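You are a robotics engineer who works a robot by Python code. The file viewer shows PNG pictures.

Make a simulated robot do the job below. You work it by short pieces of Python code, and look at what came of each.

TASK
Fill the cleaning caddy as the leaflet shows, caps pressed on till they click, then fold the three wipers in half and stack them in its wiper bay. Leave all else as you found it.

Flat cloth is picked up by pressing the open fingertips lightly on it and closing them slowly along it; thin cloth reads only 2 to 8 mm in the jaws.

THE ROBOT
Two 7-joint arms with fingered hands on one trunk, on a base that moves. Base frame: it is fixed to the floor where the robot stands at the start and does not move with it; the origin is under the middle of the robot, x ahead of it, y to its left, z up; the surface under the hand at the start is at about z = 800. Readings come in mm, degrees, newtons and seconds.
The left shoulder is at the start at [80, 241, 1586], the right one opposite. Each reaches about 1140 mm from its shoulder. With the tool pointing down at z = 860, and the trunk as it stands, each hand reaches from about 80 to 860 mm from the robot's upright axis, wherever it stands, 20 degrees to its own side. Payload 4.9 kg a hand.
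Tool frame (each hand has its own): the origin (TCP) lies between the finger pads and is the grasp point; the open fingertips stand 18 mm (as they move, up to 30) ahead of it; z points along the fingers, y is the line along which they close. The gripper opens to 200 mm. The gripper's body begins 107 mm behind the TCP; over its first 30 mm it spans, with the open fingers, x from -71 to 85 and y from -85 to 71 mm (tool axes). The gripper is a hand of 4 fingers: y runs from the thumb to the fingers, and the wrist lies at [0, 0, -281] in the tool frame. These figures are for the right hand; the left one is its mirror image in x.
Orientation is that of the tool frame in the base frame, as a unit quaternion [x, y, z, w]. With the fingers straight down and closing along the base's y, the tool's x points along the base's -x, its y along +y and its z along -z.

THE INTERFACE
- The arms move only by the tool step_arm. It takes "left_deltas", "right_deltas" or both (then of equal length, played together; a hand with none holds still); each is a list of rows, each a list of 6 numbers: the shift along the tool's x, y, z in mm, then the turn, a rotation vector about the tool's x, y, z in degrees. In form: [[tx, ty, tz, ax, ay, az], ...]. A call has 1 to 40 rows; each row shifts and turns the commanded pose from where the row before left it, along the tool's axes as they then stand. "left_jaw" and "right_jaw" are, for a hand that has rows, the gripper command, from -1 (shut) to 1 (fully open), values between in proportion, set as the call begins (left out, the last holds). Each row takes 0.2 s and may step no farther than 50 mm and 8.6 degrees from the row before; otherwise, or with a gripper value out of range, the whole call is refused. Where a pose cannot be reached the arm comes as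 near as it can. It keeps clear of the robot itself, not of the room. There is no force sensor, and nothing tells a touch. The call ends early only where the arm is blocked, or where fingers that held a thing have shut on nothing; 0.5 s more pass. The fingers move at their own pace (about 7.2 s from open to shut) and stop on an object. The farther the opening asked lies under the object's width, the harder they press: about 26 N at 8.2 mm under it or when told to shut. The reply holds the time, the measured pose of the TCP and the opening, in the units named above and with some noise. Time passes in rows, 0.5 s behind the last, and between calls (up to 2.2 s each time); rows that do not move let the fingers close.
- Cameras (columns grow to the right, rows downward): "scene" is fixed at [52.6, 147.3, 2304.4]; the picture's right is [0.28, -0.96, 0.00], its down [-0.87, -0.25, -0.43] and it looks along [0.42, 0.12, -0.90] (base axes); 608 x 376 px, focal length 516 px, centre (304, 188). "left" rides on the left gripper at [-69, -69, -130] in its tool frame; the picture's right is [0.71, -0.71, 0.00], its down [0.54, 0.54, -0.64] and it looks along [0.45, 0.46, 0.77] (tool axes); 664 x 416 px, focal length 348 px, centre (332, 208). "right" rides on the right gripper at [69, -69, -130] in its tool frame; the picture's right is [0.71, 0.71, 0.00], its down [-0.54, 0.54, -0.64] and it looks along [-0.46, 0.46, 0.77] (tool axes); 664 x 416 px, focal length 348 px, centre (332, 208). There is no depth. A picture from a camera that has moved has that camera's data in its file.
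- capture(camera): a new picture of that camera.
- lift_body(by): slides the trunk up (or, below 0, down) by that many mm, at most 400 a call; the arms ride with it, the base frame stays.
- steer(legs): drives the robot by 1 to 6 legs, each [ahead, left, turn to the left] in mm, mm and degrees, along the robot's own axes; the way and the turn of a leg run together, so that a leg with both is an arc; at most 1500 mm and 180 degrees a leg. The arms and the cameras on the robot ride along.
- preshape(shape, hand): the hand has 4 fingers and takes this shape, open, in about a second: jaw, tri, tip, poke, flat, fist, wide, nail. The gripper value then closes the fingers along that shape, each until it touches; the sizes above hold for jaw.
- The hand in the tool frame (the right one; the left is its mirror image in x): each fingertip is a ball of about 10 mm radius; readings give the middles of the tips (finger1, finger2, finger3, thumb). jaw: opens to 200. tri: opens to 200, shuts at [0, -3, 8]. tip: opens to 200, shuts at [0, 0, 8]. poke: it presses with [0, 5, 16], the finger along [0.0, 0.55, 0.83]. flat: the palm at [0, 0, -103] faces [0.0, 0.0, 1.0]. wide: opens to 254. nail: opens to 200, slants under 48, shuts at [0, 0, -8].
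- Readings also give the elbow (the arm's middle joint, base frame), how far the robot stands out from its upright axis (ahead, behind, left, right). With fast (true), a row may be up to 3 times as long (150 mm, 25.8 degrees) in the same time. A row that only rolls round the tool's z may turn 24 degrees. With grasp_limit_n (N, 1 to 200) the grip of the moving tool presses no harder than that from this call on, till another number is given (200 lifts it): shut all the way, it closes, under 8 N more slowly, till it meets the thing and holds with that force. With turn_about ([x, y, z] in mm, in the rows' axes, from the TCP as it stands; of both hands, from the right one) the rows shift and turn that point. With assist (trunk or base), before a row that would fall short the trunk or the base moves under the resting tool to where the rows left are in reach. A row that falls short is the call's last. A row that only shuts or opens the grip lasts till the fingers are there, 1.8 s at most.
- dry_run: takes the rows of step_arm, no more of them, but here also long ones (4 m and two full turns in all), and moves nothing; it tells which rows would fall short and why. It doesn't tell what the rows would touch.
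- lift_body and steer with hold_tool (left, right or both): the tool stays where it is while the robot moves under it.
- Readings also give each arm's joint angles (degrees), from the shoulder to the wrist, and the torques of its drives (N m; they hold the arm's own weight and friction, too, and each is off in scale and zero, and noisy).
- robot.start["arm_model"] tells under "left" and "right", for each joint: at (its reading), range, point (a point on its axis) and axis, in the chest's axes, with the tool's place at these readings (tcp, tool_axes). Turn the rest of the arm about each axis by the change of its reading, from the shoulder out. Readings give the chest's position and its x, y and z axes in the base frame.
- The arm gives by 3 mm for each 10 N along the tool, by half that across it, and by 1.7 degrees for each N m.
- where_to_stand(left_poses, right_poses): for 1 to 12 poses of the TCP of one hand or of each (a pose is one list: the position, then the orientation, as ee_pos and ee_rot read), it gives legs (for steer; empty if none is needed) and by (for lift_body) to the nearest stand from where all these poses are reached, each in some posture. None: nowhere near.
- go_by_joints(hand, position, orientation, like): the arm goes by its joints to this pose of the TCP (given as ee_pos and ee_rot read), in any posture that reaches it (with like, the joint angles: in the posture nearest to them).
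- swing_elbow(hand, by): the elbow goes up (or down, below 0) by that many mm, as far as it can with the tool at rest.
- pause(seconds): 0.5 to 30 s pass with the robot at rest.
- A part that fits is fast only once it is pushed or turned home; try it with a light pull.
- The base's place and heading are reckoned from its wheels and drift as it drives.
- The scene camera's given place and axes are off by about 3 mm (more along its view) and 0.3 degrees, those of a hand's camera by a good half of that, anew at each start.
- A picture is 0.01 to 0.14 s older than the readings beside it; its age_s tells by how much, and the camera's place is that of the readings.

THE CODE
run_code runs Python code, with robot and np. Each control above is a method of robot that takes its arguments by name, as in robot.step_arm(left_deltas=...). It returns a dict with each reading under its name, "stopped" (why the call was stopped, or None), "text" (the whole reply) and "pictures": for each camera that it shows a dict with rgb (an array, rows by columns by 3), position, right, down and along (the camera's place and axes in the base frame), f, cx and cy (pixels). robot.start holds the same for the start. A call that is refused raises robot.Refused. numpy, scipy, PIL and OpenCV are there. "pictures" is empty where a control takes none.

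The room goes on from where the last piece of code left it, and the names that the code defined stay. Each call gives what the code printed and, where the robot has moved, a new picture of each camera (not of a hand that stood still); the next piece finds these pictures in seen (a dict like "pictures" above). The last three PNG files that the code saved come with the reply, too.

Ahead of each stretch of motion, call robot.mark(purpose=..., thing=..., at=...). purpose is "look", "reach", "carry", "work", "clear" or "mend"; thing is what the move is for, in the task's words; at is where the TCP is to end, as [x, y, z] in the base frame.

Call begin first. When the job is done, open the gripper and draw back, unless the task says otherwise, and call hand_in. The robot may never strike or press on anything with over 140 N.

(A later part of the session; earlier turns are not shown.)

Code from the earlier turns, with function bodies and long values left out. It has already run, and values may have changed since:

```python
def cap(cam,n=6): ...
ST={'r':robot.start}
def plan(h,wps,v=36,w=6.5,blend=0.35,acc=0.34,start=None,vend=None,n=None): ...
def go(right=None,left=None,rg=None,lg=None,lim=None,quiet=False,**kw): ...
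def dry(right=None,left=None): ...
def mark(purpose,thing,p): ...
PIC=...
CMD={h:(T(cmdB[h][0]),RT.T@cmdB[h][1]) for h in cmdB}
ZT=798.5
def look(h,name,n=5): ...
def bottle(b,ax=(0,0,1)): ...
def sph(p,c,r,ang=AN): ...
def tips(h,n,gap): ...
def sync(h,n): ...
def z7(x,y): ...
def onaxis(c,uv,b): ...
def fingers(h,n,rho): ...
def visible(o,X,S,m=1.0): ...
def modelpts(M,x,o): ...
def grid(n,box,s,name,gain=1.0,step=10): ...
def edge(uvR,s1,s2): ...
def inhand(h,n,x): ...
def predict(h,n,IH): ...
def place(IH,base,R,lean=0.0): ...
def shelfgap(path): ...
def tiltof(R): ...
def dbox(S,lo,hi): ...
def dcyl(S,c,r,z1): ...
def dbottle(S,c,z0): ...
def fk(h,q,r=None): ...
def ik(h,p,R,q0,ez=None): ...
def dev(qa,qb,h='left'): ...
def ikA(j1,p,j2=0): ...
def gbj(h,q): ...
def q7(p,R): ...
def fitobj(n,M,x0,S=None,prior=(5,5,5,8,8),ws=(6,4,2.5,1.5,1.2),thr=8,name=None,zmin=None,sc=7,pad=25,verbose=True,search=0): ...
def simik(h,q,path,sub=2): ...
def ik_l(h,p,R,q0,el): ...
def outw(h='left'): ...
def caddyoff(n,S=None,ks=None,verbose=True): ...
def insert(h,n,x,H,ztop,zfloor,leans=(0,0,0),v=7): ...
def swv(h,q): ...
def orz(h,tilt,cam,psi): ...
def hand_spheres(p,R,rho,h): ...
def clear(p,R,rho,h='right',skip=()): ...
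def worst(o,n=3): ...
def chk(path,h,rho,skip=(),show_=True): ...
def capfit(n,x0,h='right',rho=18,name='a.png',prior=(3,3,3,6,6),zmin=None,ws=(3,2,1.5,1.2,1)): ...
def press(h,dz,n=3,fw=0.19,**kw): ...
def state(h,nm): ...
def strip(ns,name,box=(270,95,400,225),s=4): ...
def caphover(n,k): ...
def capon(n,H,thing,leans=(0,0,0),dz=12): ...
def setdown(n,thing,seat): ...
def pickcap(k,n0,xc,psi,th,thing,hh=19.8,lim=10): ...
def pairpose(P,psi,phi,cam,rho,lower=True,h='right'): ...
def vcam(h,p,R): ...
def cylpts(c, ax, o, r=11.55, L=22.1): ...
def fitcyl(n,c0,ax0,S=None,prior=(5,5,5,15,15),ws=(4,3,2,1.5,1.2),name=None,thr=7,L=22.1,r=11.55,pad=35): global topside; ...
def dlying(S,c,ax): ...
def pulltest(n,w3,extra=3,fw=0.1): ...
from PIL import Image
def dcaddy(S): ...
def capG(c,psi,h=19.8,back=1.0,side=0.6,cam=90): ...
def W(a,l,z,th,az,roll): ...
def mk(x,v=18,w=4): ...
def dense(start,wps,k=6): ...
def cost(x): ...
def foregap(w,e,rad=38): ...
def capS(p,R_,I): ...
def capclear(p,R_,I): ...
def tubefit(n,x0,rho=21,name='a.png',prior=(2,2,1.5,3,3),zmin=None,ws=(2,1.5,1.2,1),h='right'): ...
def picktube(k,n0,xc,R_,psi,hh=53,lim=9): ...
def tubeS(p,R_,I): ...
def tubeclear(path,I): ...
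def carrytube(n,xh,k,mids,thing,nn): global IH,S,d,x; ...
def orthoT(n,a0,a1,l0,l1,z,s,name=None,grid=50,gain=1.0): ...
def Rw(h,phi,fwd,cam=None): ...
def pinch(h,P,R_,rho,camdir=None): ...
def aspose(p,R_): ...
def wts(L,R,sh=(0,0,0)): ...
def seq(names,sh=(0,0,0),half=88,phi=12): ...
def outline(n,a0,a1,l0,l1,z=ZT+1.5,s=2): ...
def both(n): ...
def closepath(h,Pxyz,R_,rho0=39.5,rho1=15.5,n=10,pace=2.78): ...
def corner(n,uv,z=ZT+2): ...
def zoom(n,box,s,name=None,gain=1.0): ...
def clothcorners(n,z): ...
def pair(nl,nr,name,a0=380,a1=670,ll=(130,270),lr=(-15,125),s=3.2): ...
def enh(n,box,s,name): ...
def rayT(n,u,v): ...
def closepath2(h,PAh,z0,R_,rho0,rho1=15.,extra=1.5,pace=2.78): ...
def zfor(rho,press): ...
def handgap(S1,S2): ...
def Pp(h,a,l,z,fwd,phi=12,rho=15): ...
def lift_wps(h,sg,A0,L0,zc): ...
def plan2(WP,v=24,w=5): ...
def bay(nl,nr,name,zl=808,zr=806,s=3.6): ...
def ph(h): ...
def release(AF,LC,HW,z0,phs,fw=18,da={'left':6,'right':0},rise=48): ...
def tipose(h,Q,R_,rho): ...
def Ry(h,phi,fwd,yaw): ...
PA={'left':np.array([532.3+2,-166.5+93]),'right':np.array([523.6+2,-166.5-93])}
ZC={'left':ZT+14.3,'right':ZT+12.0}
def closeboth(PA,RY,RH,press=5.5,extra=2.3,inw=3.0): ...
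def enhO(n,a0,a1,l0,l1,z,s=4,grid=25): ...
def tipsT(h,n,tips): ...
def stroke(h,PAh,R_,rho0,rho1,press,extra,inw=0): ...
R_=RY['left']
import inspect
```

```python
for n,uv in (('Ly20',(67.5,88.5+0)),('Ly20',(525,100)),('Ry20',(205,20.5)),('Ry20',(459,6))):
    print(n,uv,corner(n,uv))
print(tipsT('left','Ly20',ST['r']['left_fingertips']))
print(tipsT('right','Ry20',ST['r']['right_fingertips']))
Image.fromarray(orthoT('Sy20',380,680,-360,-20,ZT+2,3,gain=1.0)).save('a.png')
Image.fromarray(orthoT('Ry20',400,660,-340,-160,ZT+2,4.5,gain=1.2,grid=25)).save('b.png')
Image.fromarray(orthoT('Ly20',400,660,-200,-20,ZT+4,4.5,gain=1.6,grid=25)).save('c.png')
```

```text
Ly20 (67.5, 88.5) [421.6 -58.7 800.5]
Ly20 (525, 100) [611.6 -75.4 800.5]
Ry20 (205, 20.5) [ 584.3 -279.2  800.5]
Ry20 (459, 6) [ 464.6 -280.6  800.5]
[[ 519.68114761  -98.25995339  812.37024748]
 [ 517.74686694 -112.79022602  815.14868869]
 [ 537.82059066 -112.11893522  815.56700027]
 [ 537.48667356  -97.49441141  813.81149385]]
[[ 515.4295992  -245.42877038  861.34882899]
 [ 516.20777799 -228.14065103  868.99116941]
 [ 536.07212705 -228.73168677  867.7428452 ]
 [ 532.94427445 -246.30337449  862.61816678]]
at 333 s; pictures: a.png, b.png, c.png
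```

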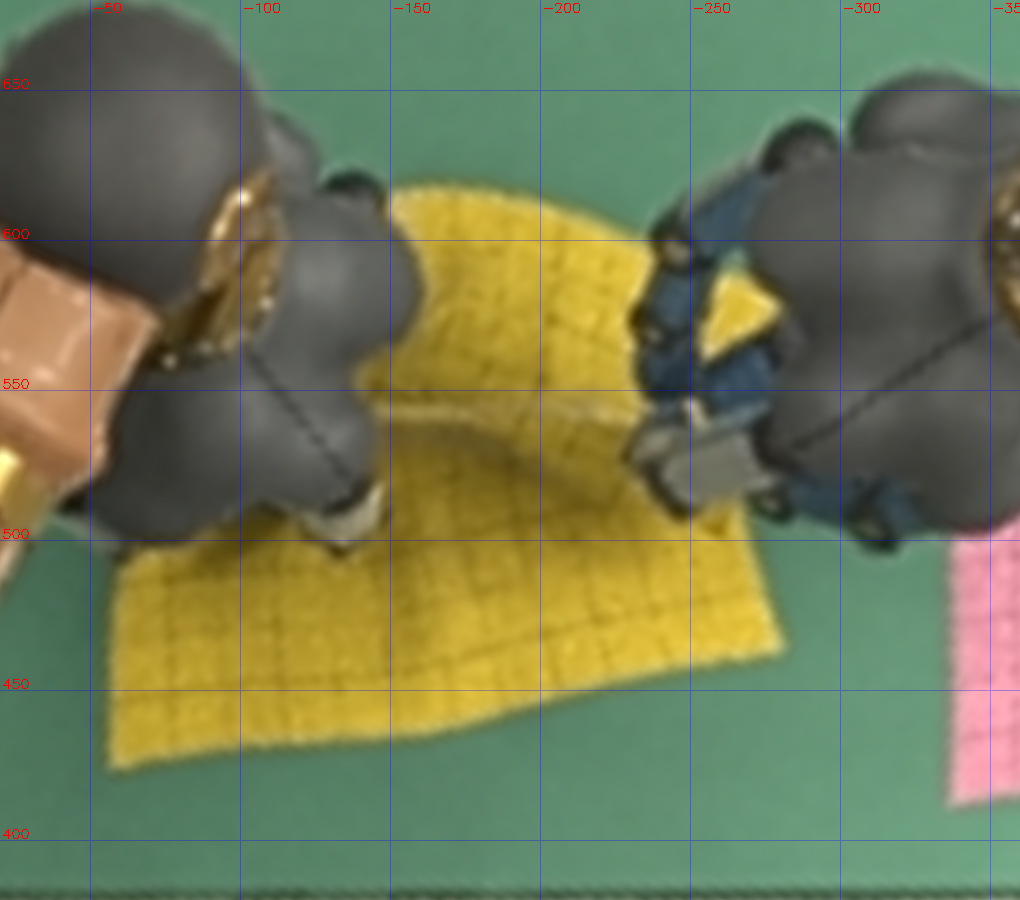

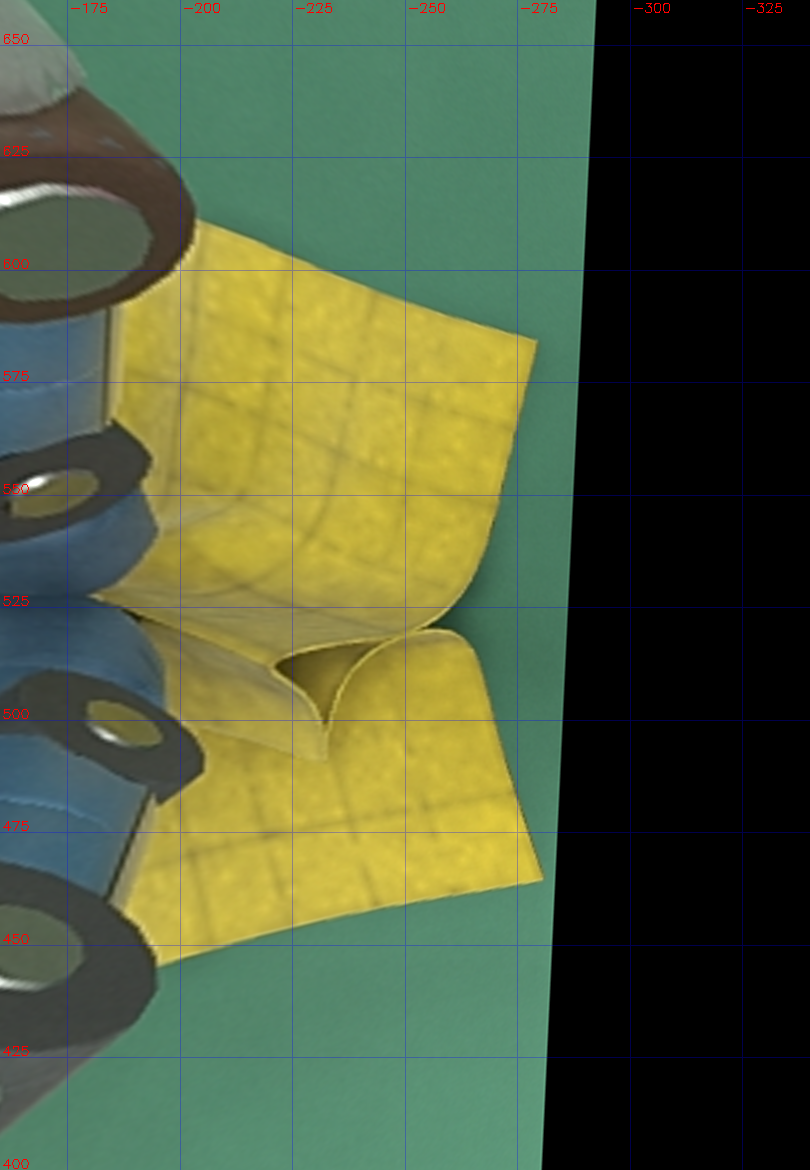

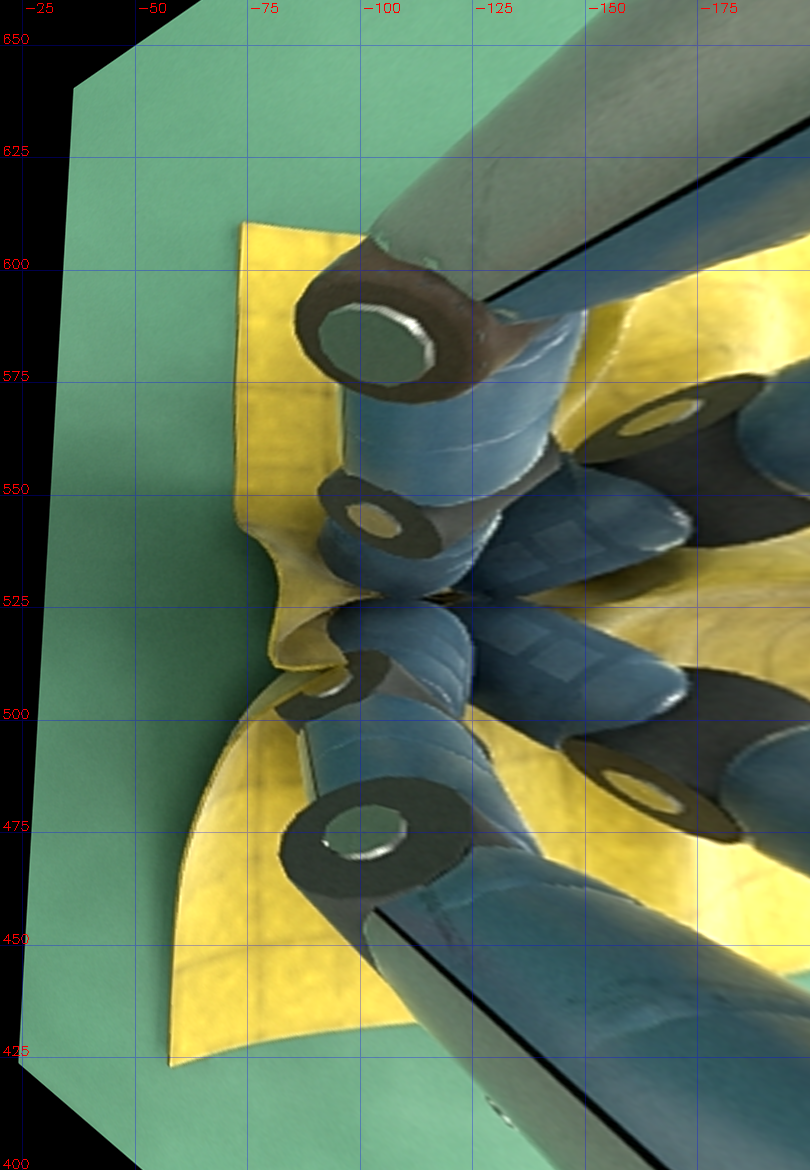

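```python
R_=Ry('left',14,0.5,-3); PAl=np.array([516.5,-90.5]); r1=45.
p0=np.array([528.6,-97.8,ZC['left']])
path=[]
for i in range(15):
    rho=min(r1,14.4+2.78*(i+1))
    z=ZC['left']+[9,19,27,30,30,30,30,30,29,24,15,6,0,-4,-6.5][i]
    s=np.clip((i-1)/9,0,1); s=s*s*(3-2*s)
    xy=p0[:2]+(PAl-p0[:2])*s
    path.append(pinch('left',(xy[0],xy[1],z),R_,rho))
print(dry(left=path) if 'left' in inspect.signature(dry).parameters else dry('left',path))
print(path[0][0],path[-1][0],CMD['left'][0])
```

```text
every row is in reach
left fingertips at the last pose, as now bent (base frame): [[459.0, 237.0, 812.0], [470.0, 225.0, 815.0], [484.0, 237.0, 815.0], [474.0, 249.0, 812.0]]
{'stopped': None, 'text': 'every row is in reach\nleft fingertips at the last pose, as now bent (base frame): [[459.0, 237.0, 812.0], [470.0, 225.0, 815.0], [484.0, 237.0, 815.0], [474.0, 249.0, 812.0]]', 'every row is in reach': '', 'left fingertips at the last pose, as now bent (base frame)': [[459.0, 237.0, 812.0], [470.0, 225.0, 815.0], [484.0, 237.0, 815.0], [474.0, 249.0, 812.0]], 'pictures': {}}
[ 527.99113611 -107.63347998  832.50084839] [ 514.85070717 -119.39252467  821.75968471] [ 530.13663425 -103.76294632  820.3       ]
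at 333 s; pictures: scene
```

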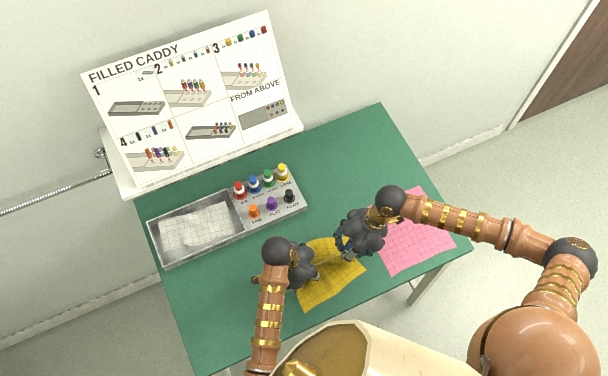

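```python
mark('mend','yellow wiper',path[-1][0])
path=[]
for i in range(11):
    rho=min(r1,14.4+2.78*(i+1))
    z=ZC['left']+[2,10,20,27,29,29,29,29,28,25,20][i]
    s=np.clip((i-2)/8,0,1); s=s*s*(3-2*s)
    xy=p0[:2]+(PAl-p0[:2])*s
    path.append(pinch('left',(xy[0],xy[1],z),R_,rho))
go(left=path,lg=2*r1-20)
state('left','Ly21'); print(tipsT('left','Ly21',ST['r']['left_fingertips']))
Image.fromarray(orthoT('Ly21',400,660,-200,-20,ZT+4,4.5,gain=1.6,grid=25)).save('c.png')
zoom('Ly21',(0,0,664,400),2,'a.png',1.6)
```

```text
clock 335.7 stopped None chest z 1470.0
left: p [ 514.7 -119.6  847.2] zax [-0.009 -0.246 -0.969] gap 68.6 wrist [ 517.  -51. 1120.] elbow [ 178.  180. 1036.] q [-31.0, 9.4, -2.8, 98.2, 12.7, -99.5, -101.2] | err [-0.2 -0.3 -1.1] rot [-0.2  0.2 -0.3]
Ly21 tcp [ 513.9 -119.1  848.1] give [-1.   0.3 -0.1] rot [-0.2  0.2 -0.1] gap 68.6 tq [0.62, 20.56, 1.97, 13.96] stop None
[[ 484.47992186  -89.30391911  832.7815866 ]
 [ 480.03970542 -149.87531459  847.32808199]
 [ 543.62844489 -153.70871543  848.80701744]
 [ 546.4261858   -92.32854728  831.90294684]]
at 336 s; pictures: scene, left, c.png, a.png
```

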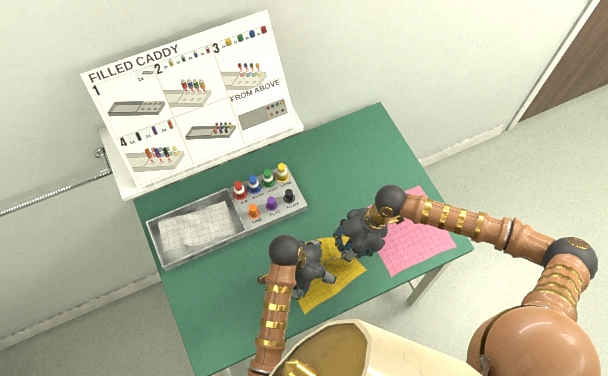

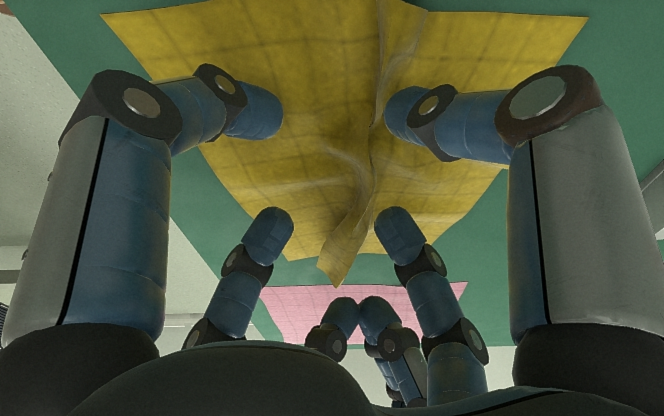

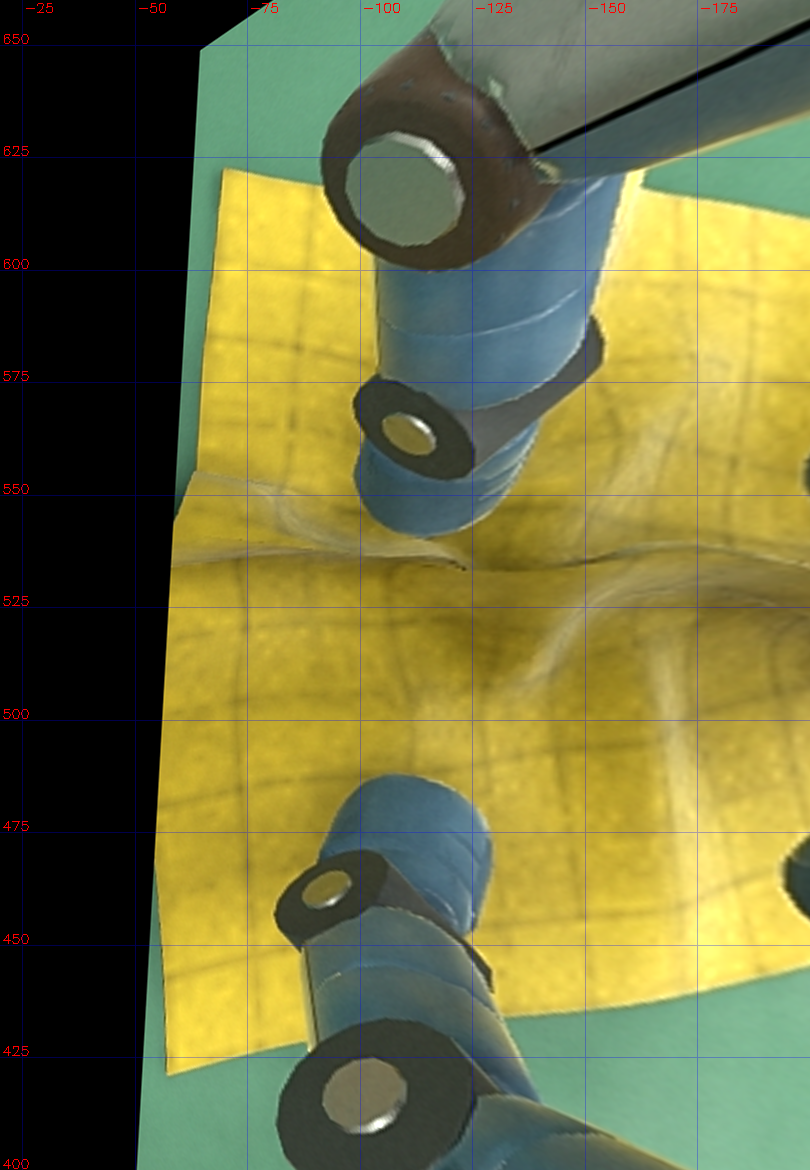

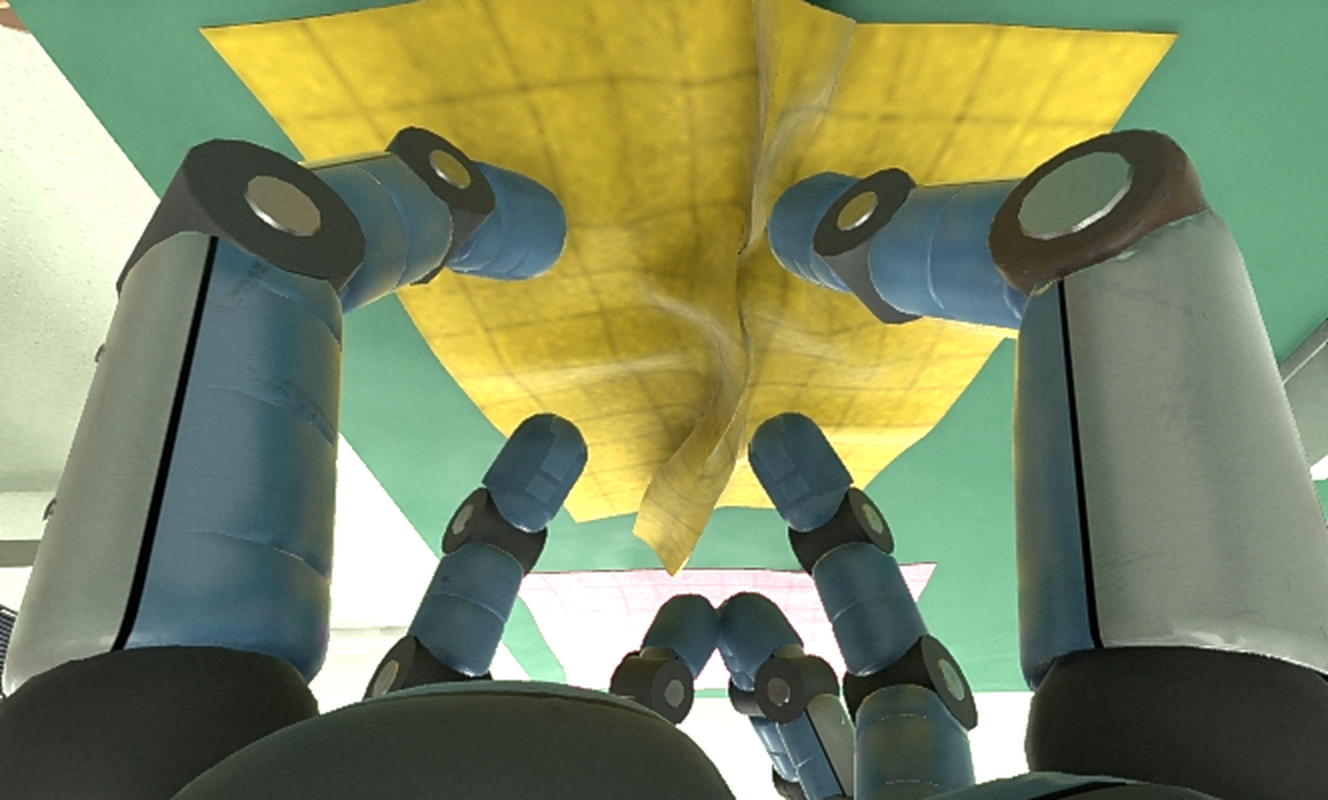

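```python
print(corner('Ly21',(101,14.5)),corner('Ly21',(588,17.5)))
r1=49.; PAl=np.array([521.8,-86.5]); pa=np.array([516.5,-90.5])
path=[]
for i,dz in enumerate([15,8,2,-3,-6.5,-6.5]):
    s=min(1,(i+1)/2.5); xy=pa+(PAl-pa)*s
    path.append(pinch('left',(xy[0],xy[1],ZC['left']+dz),R_,min(r1,45+2.78*(i+1))))
mark('mend','yellow wiper',path[-1][0])
go(left=path,lg=2*r1-20)
state('left','Ly22'); print(tipsT('left','Ly22',ST['r']['left_fingertips']), ST['r']['left_fingertips'])
Image.fromarray(orthoT('Ly22',400,660,-200,-20,ZT+4,4.5,gain=1.6,grid=25)).save('c.png')
```

```text
[420.4 -57.9 800.5] [623.6 -70.7 800.5]
clock 337.4 stopped None chest z 1470.1
left: p [ 520.2 -118.   826.7] zax [-0.004 -0.233 -0.972] gap 79.2 wrist [ 521.  -52. 1100.] elbow [ 179.  179. 1036.] q [-30.7, 9.7, -3.0, 95.0, 11.9, -97.0, -101.9] | err [0.2 0.1 4.3] rot [ 0.5 -0.  -0.1]
Ly22 tcp [ 519.3 -117.7  827.8] give [-0.7  0.4  5.3] rot [0.6 0.  0. ] gap 79.2 tq [0.46, 14.27, 1.66, 8.31] stop None
[[ 485.91071642  -84.35796637  812.8537726 ]
 [ 482.91902256 -151.57902509  827.91727262]
 [ 552.39542633 -155.27899767  828.77139392]
 [ 554.17319216  -88.31750243  813.26179354]] [[-49.0, 0.8, 6.9], [0.2, 49.1, 7.9], [49.5, 0.0, 7.6], [-0.4, -47.3, 7.1]]
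at 337 s; pictures: scene, left, c.png
```

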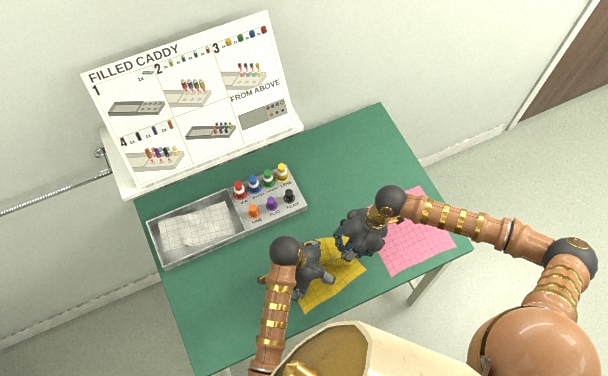

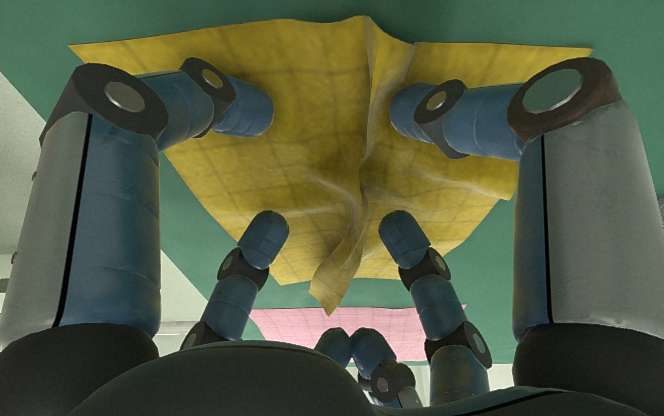

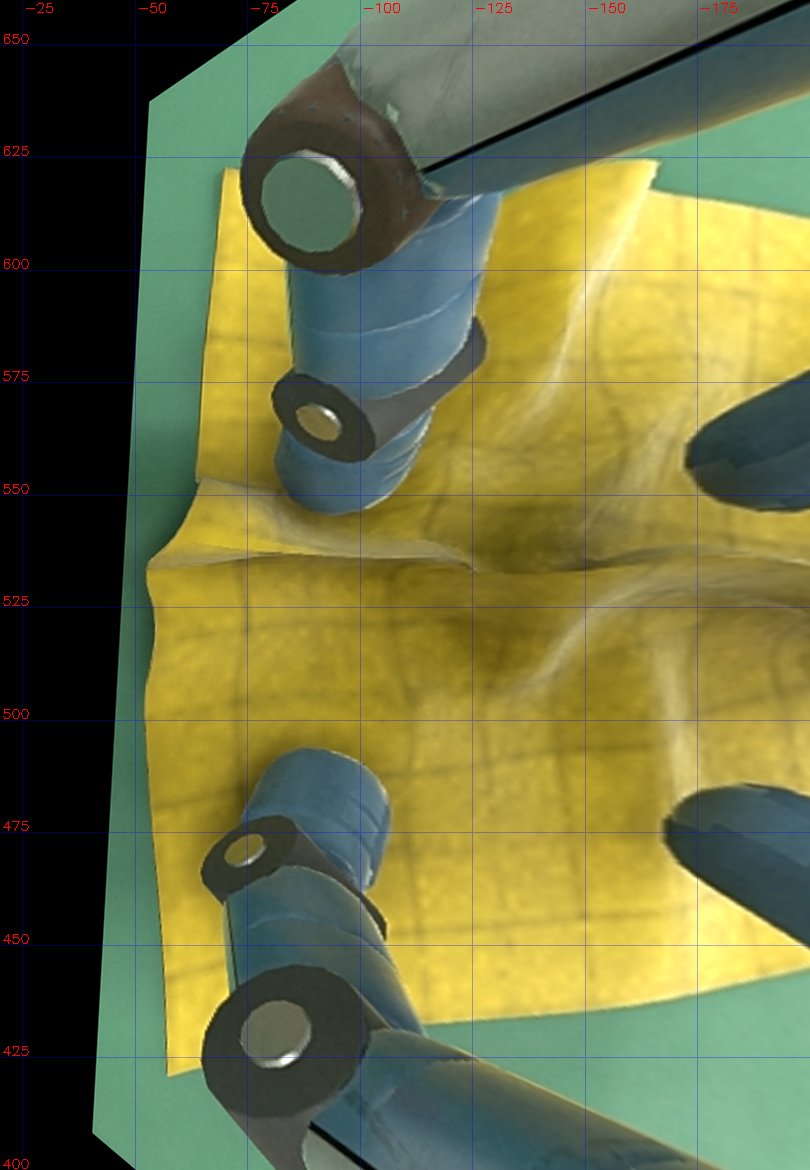

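```python
print(corner('Ly22',(68.5,45)),corner('Ly22',(592,49)))
mark('work','yellow wiper',pinch('left',(521.8,-89,ZC['left']-9),R_,15)[0])
go(left=stroke('left',PAl,R_,49,37,6.5,2.5,inw=0),lg=54,lim=200)
state('left','Ly23'); print(tipsT('left','Ly23',ST['r']['left_fingertips']), ST['r']['left_fingertips'])
Image.fromarray(orthoT('Ly23',400,660,-200,-20,ZT+4,4.5,gain=1.6,grid=25)).save('c.png')
```

```text
[419.7 -58.  800.5] [623.6 -71.1 800.5]
clock 338.9 stopped None chest z 1470.1
left: p [ 519.6 -110.9  818.4] zax [-0.004 -0.242 -0.97 ] gap 44.6 wrist [ 521.  -43. 1091.] elbow [ 174.  184. 1034.] q [-30.1, 8.7, -2.7, 95.0, 12.3, -95.9, -103.0] | err [-0.8 -1.   0.5] rot [ 0.  -0.  -0.1]
Ly23 tcp [ 518.8 -110.8  820.3] give [-1.6 -0.9  2.4] rot [-0.  -0.  -0.1] gap 44.6 tq [1.08, 17.57, 2.57, 12.4] stop None
[[ 503.63493338  -95.18680243  813.06787836]
 [ 502.95438474 -125.05715818  820.73590948]
 [ 532.10286214 -126.85108083  820.95524206]
 [ 535.60418038  -97.02695059  814.31731875]] [[-22.7, 0.0, 3.3], [-0.2, 21.1, 3.1], [20.6, 0.6, 3.2], [0.2, -22.4, 2.4]]
at 339 s; pictures: scene, left, c.png
```

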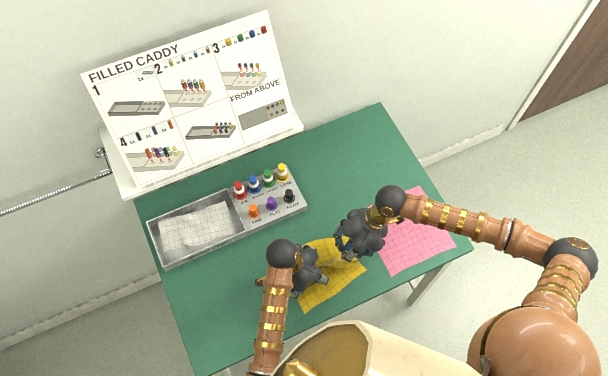

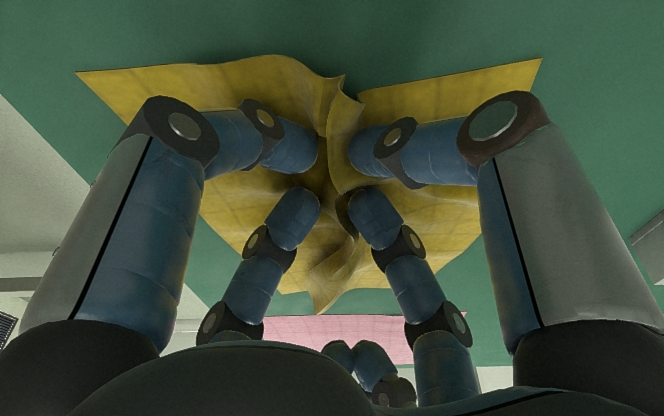

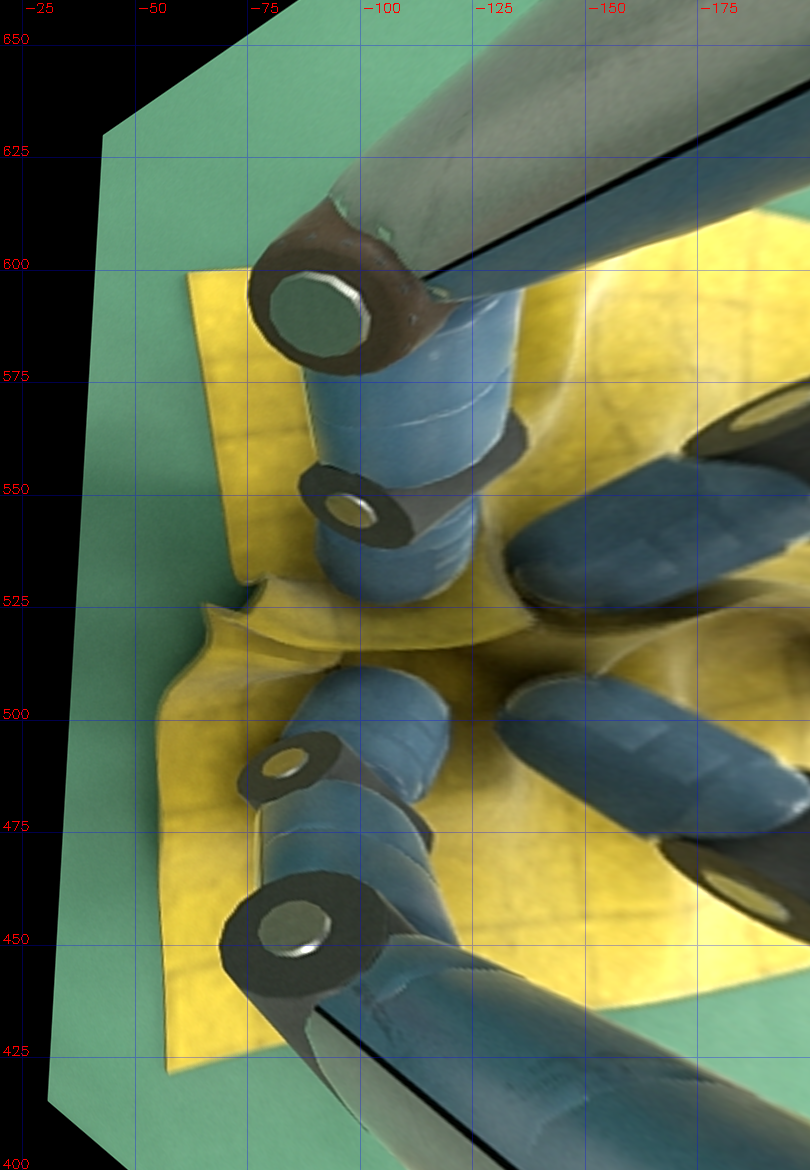

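```python
print(corner('Ly23',(74.5,72)),corner('Ly23',(542,58)))
p,Rr=CMD['left']
path=[(p+np.array([-17*s,2.5*s,0]),Rr) for s in (0.15,0.35,0.57,0.78,0.93,1.0)]
go(left=path)
state('left','Ly24'); print(tipsT('left','Ly24',ST['r']['left_fingertips']), ST['r']['left_fingertips'])
Image.fromarray(orthoT('Ly24',390,650,-200,-20,ZT+4,4.5,gain=1.6,grid=25)).save('c.png')
```

```text
[421.  -57.7 800.5] [600.2 -62.4 800.5]
clock 340.8 stopped None chest z 1470.1
left: p [ 507.2 -109.1  822.6] zax [ 0.006 -0.241 -0.97 ] gap 41.5 wrist [ 505.  -41. 1095.] elbow [ 163.  190. 1031.] q [-30.4, 7.0, -3.2, 97.8, 11.8, -96.2, -102.4] | err [ 3.7 -1.7  4.7] rot [ 0.  -0.7 -0.3]
Ly24 tcp [ 506.3 -108.6  823.5] give [ 2.8 -1.2  5.6] rot [-0.  -0.7 -0.2] gap 41.5 tq [-0.01, 6.52, 1.08, 6.54] stop None
[[ 488.14863331  -89.1118145   812.03825931]
 [ 486.04863962 -127.04753674  821.2903404 ]
 [ 525.1285175  -130.85252687  822.33685612]
 [ 526.84157862  -92.03870372  813.58399639]] [[-28.3, -0.8, 6.3], [-0.5, 26.7, 6.5], [28.4, 0.1, 6.7], [-0.2, -27.6, 5.8]]
at 341 s; pictures: scene, left, c.png
```

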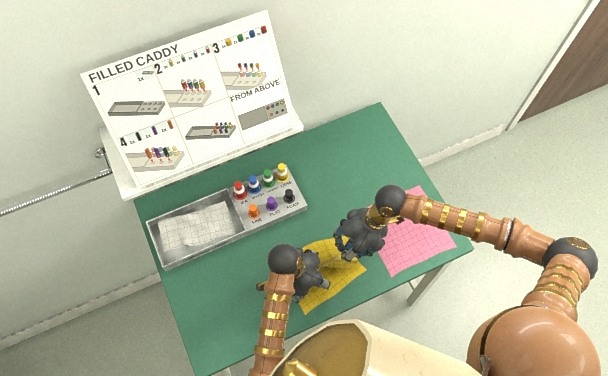

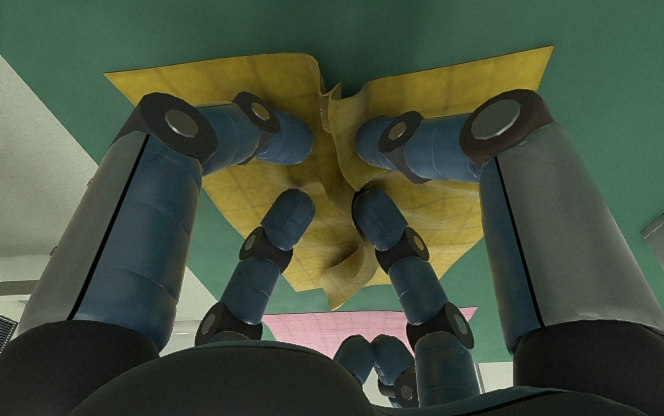

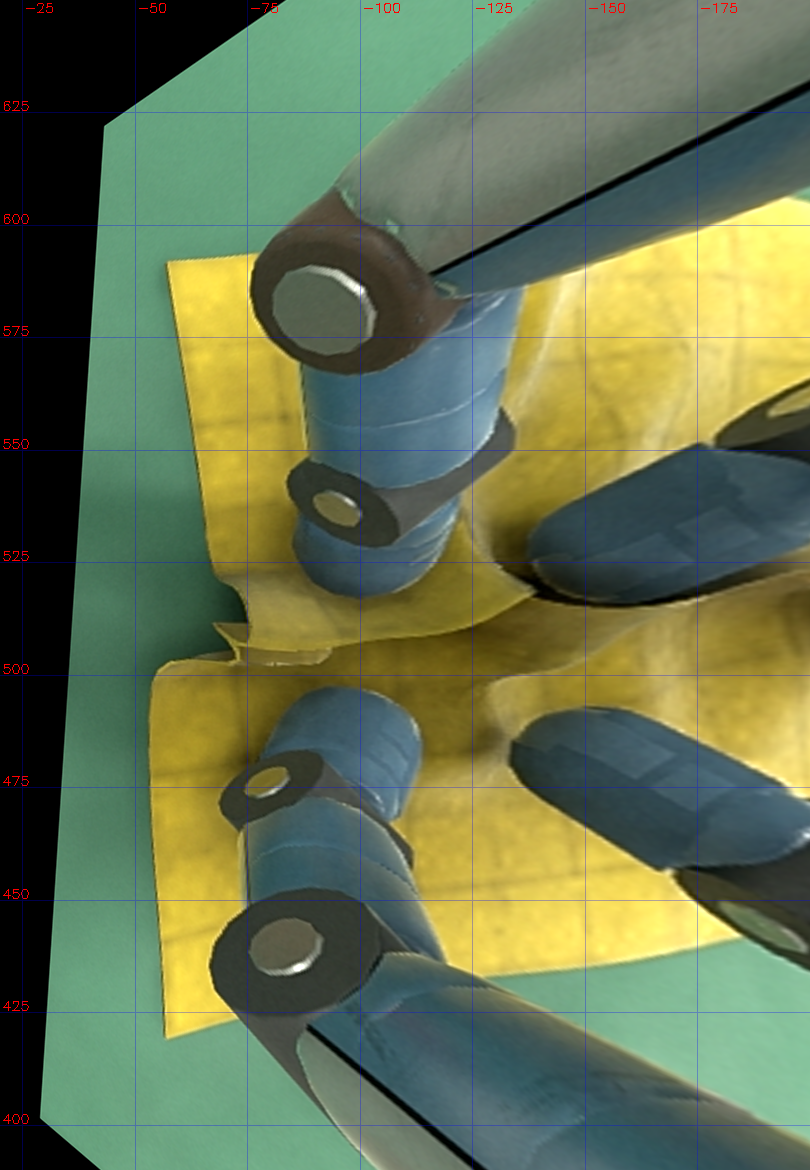

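```python
path=[]
for i in range(6):
    rho=max(15,28-2.78*(i+1)); s=min(1,(i+1)/4.5)
    path.append(pinch('left',(504.8-8*s,-87-3*s,ZC['left']-9),R_,rho))
print(path[0][0],CMD['left'][0])
mark('work','yellow wiper',path[-1][0])
go(left=path,lg=5,lim=200)
state('left','Ly25'); print(tipsT('left','Ly25',ST['r']['left_fingertips']), ST['r']['left_fingertips'])
Image.fromarray(orthoT('Ly25',390,650,-200,-20,ZT+4,4.5,gain=1.6,grid=25)).save('c.png')
zoom('Ly25',(100,20,564,340),3,'a.png',1.7)
```

```text
[ 502.11267362 -103.00822426  815.87615551] [ 503.44989594 -107.41185042  817.89121992]
clock 342.1 stopped None chest z 1470.1
left: p [ 498.5 -100.3  816.7] zax [-0.    -0.246 -0.969] gap 33.9 wrist [ 499.  -31. 1089.] elbow [ 152.  196. 1029.] q [-30.0, 5.5, -3.0, 98.8, 12.2, -96.0, -102.8] | err [ 2.2 -1.9  2.6] rot [-0.2 -0.3 -0.2]
Ly25 tcp [497.7 -99.9 817.7] give [ 1.4 -1.6  3.5] rot [-0.2 -0.3 -0.1] gap 33.9 tq [0.41, 9.86, 2.25, 9.02] stop None
[[ 488.22310425  -91.47205102  815.41047144]
 [ 488.84500364 -105.104395    819.99331322]
 [ 506.94397483 -108.45156333  819.50988193]
 [ 509.24366581  -89.77233186  812.72403393]] [[-12.8, 1.2, 0.1], [-1.7, 10.3, -1.0], [12.7, -1.1, 0.3], [-0.5, -16.0, 2.3]]
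at 342 s; pictures: scene, left, c.png, a.png
```

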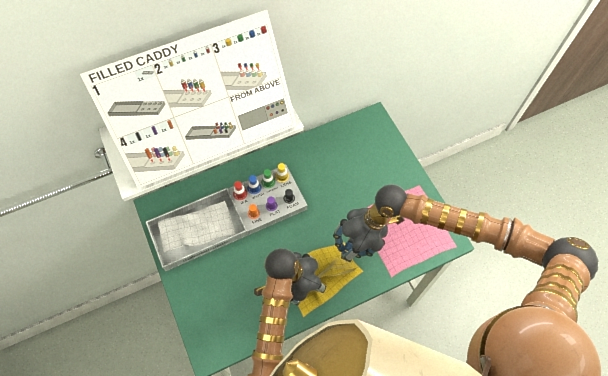

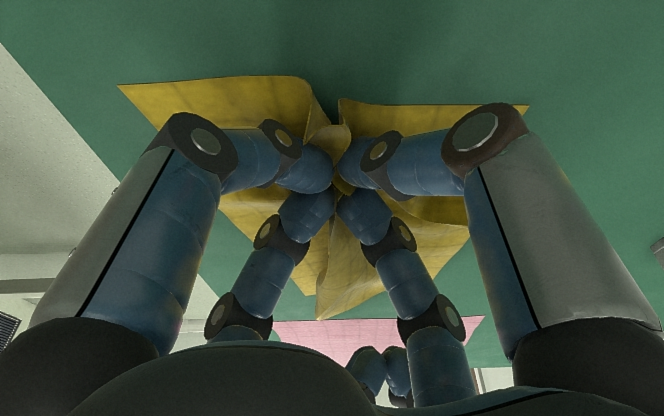

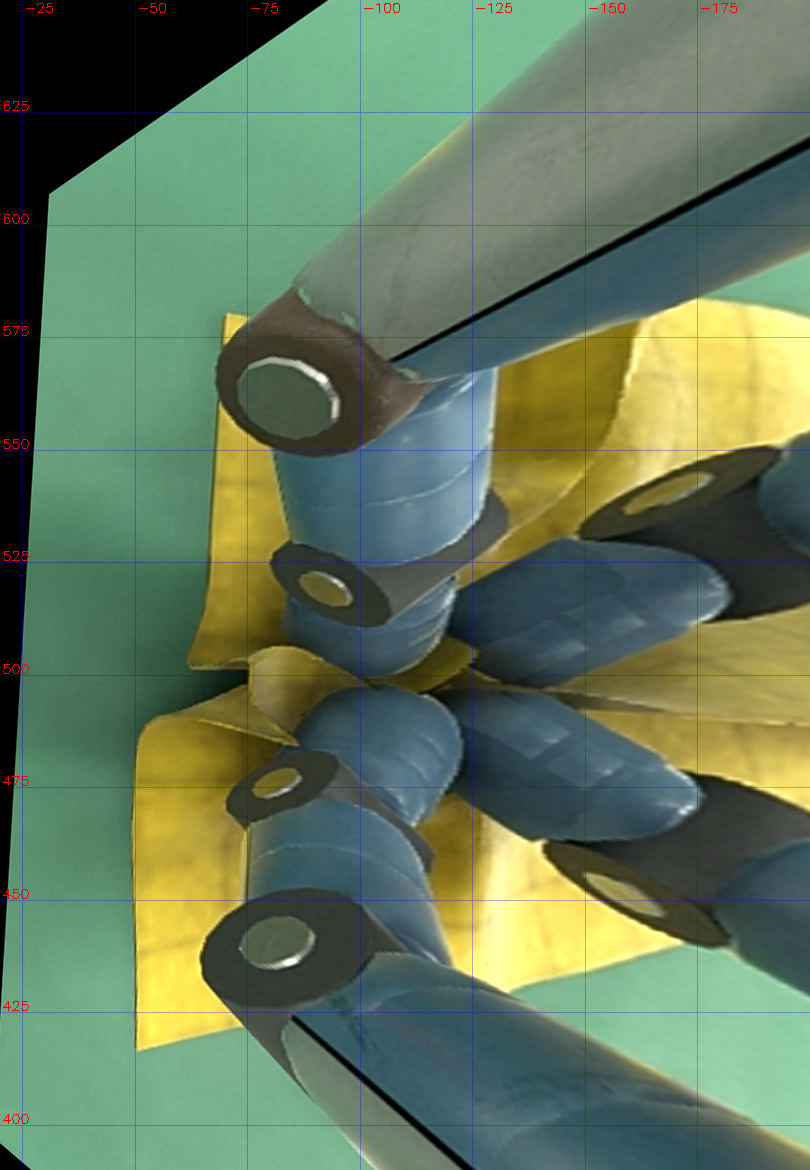

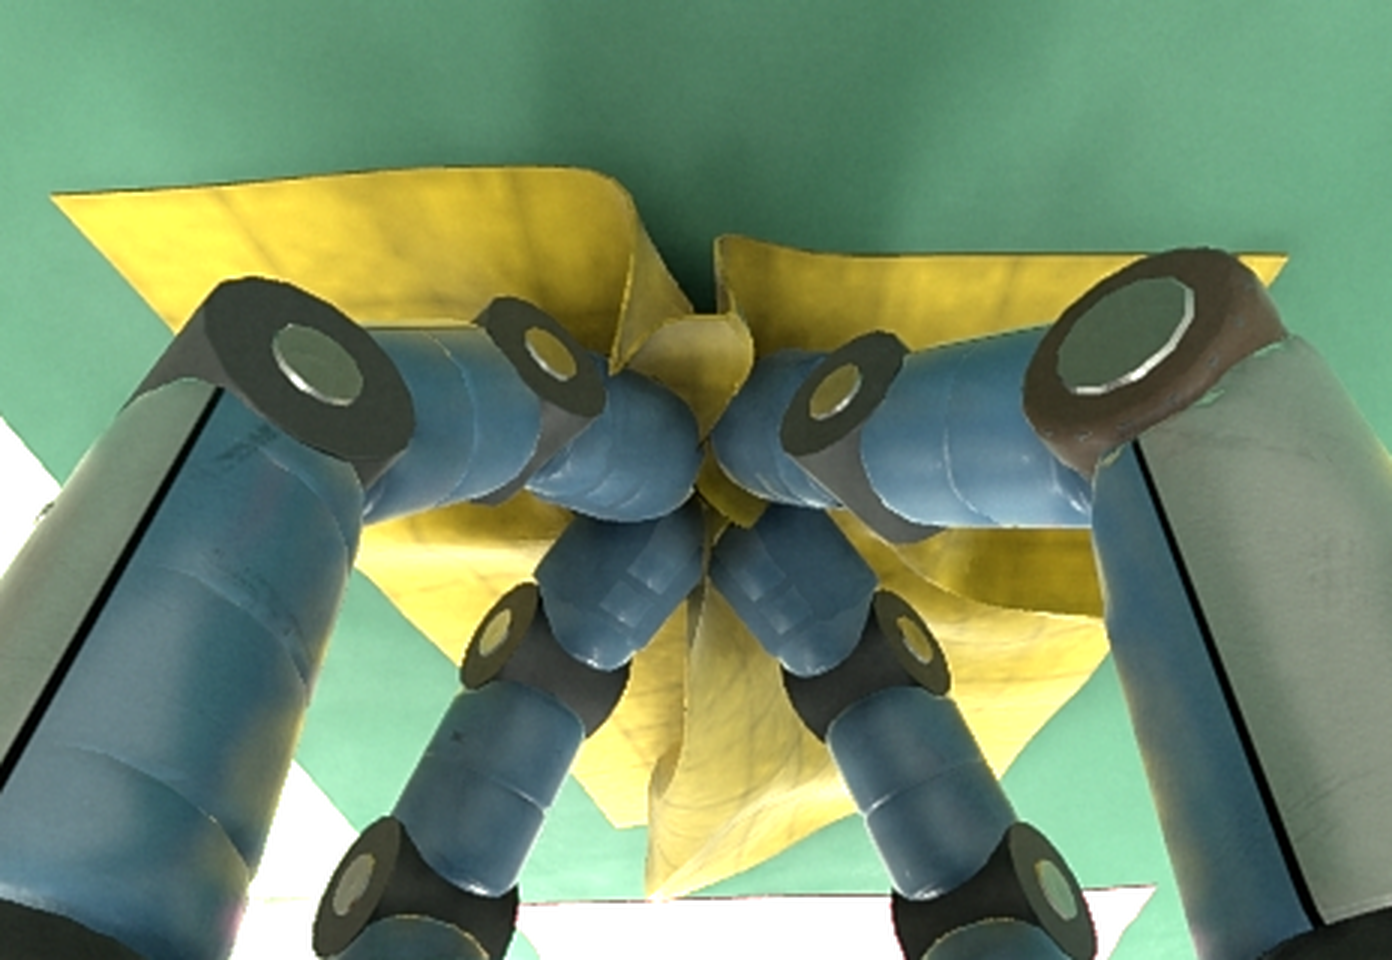

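```python
state('right','Ry25')
PIC['Sy25']=(cap('scene',6),'scene',True)
Image.fromarray(orthoT('Sy25',380,680,-360,-20,ZT+2,3,gain=1.0)).save('a.png')
Image.fromarray(orthoT('Ry25',400,660,-340,-160,ZT+2,4.5,gain=1.2,grid=25)).save('b.png')
zoom('Ry25',(140,0,530,280),3,'c.png',1.2)
```

```text
Ry25 tcp [ 525.1 -240.6  872.8] give [-0.9 -0.4 -1.1] rot [ 0.2  0.  -0.1] gap 4.9 tq [0.32, 19.16, 13.01, 7.2] stop None
at 342 s; pictures: a.png, b.png, c.png
```

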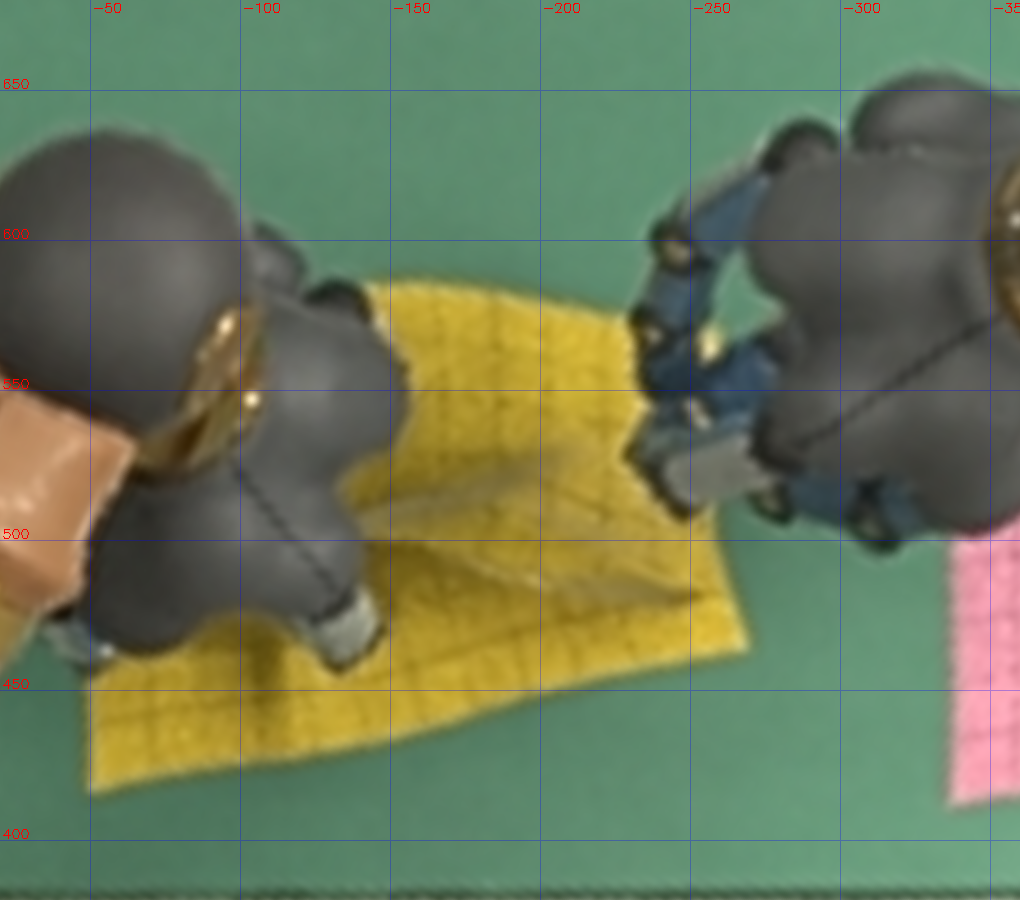

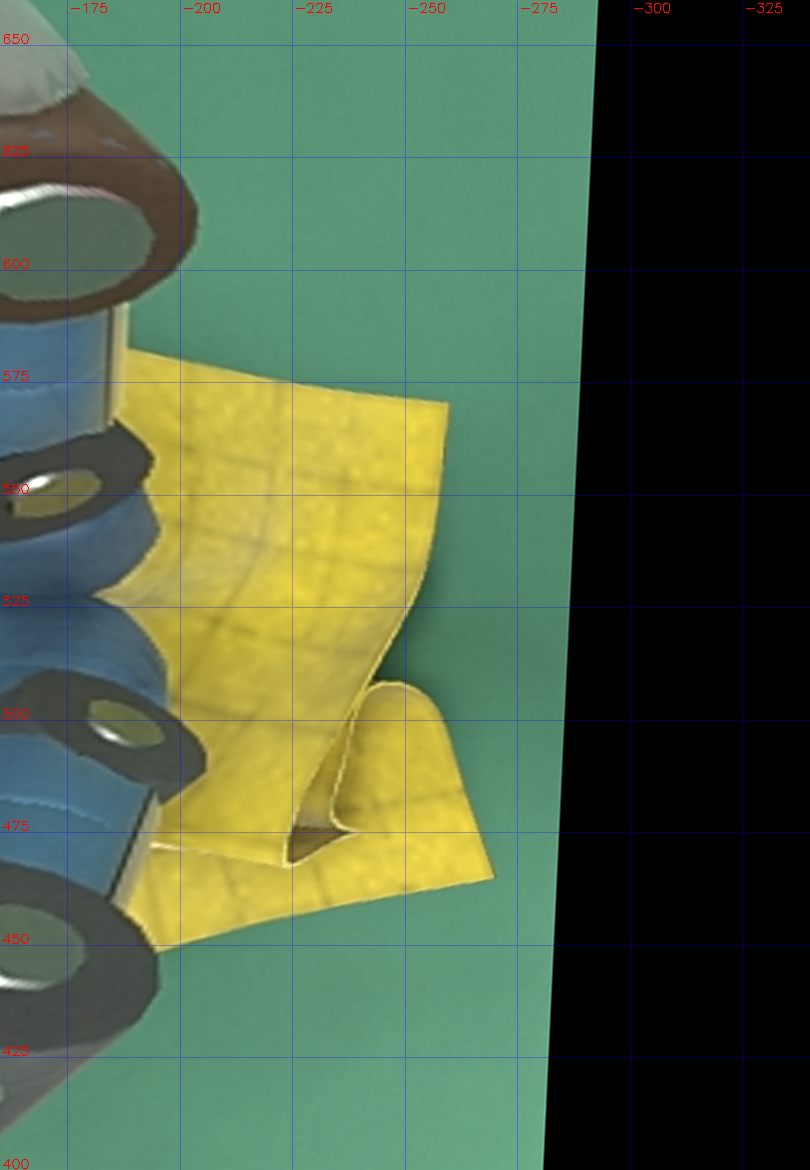

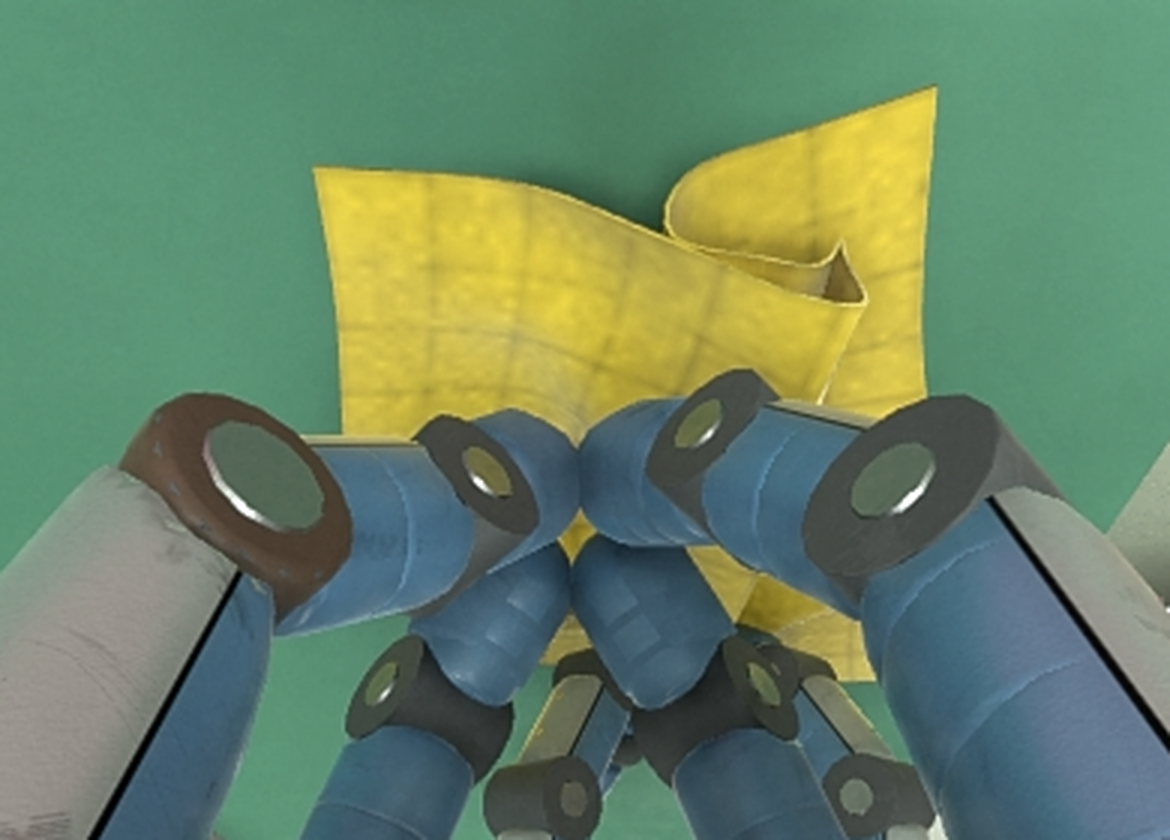

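```python
P0=np.array([498.6,-90.5,813.5]); 
tgt=pinch('left',(522,-78,858),Ry('left',13,9,-2),15)
mid=pinch('left',(502,-87,828),Ry('left',14,3,-3),15)
path=plan('left',[mid+(5,),tgt+(8,)],w=3)
print(len(path)); r=dry(left=path)
```

```text
12
every row is in reach
left fingertips at the last pose, as now bent (base frame): [[442.0, 268.0, 864.0], [450.0, 257.0, 868.0], [467.0, 266.0, 871.0], [457.0, 282.0, 865.0]]
at 342 s; pictures: scene
```

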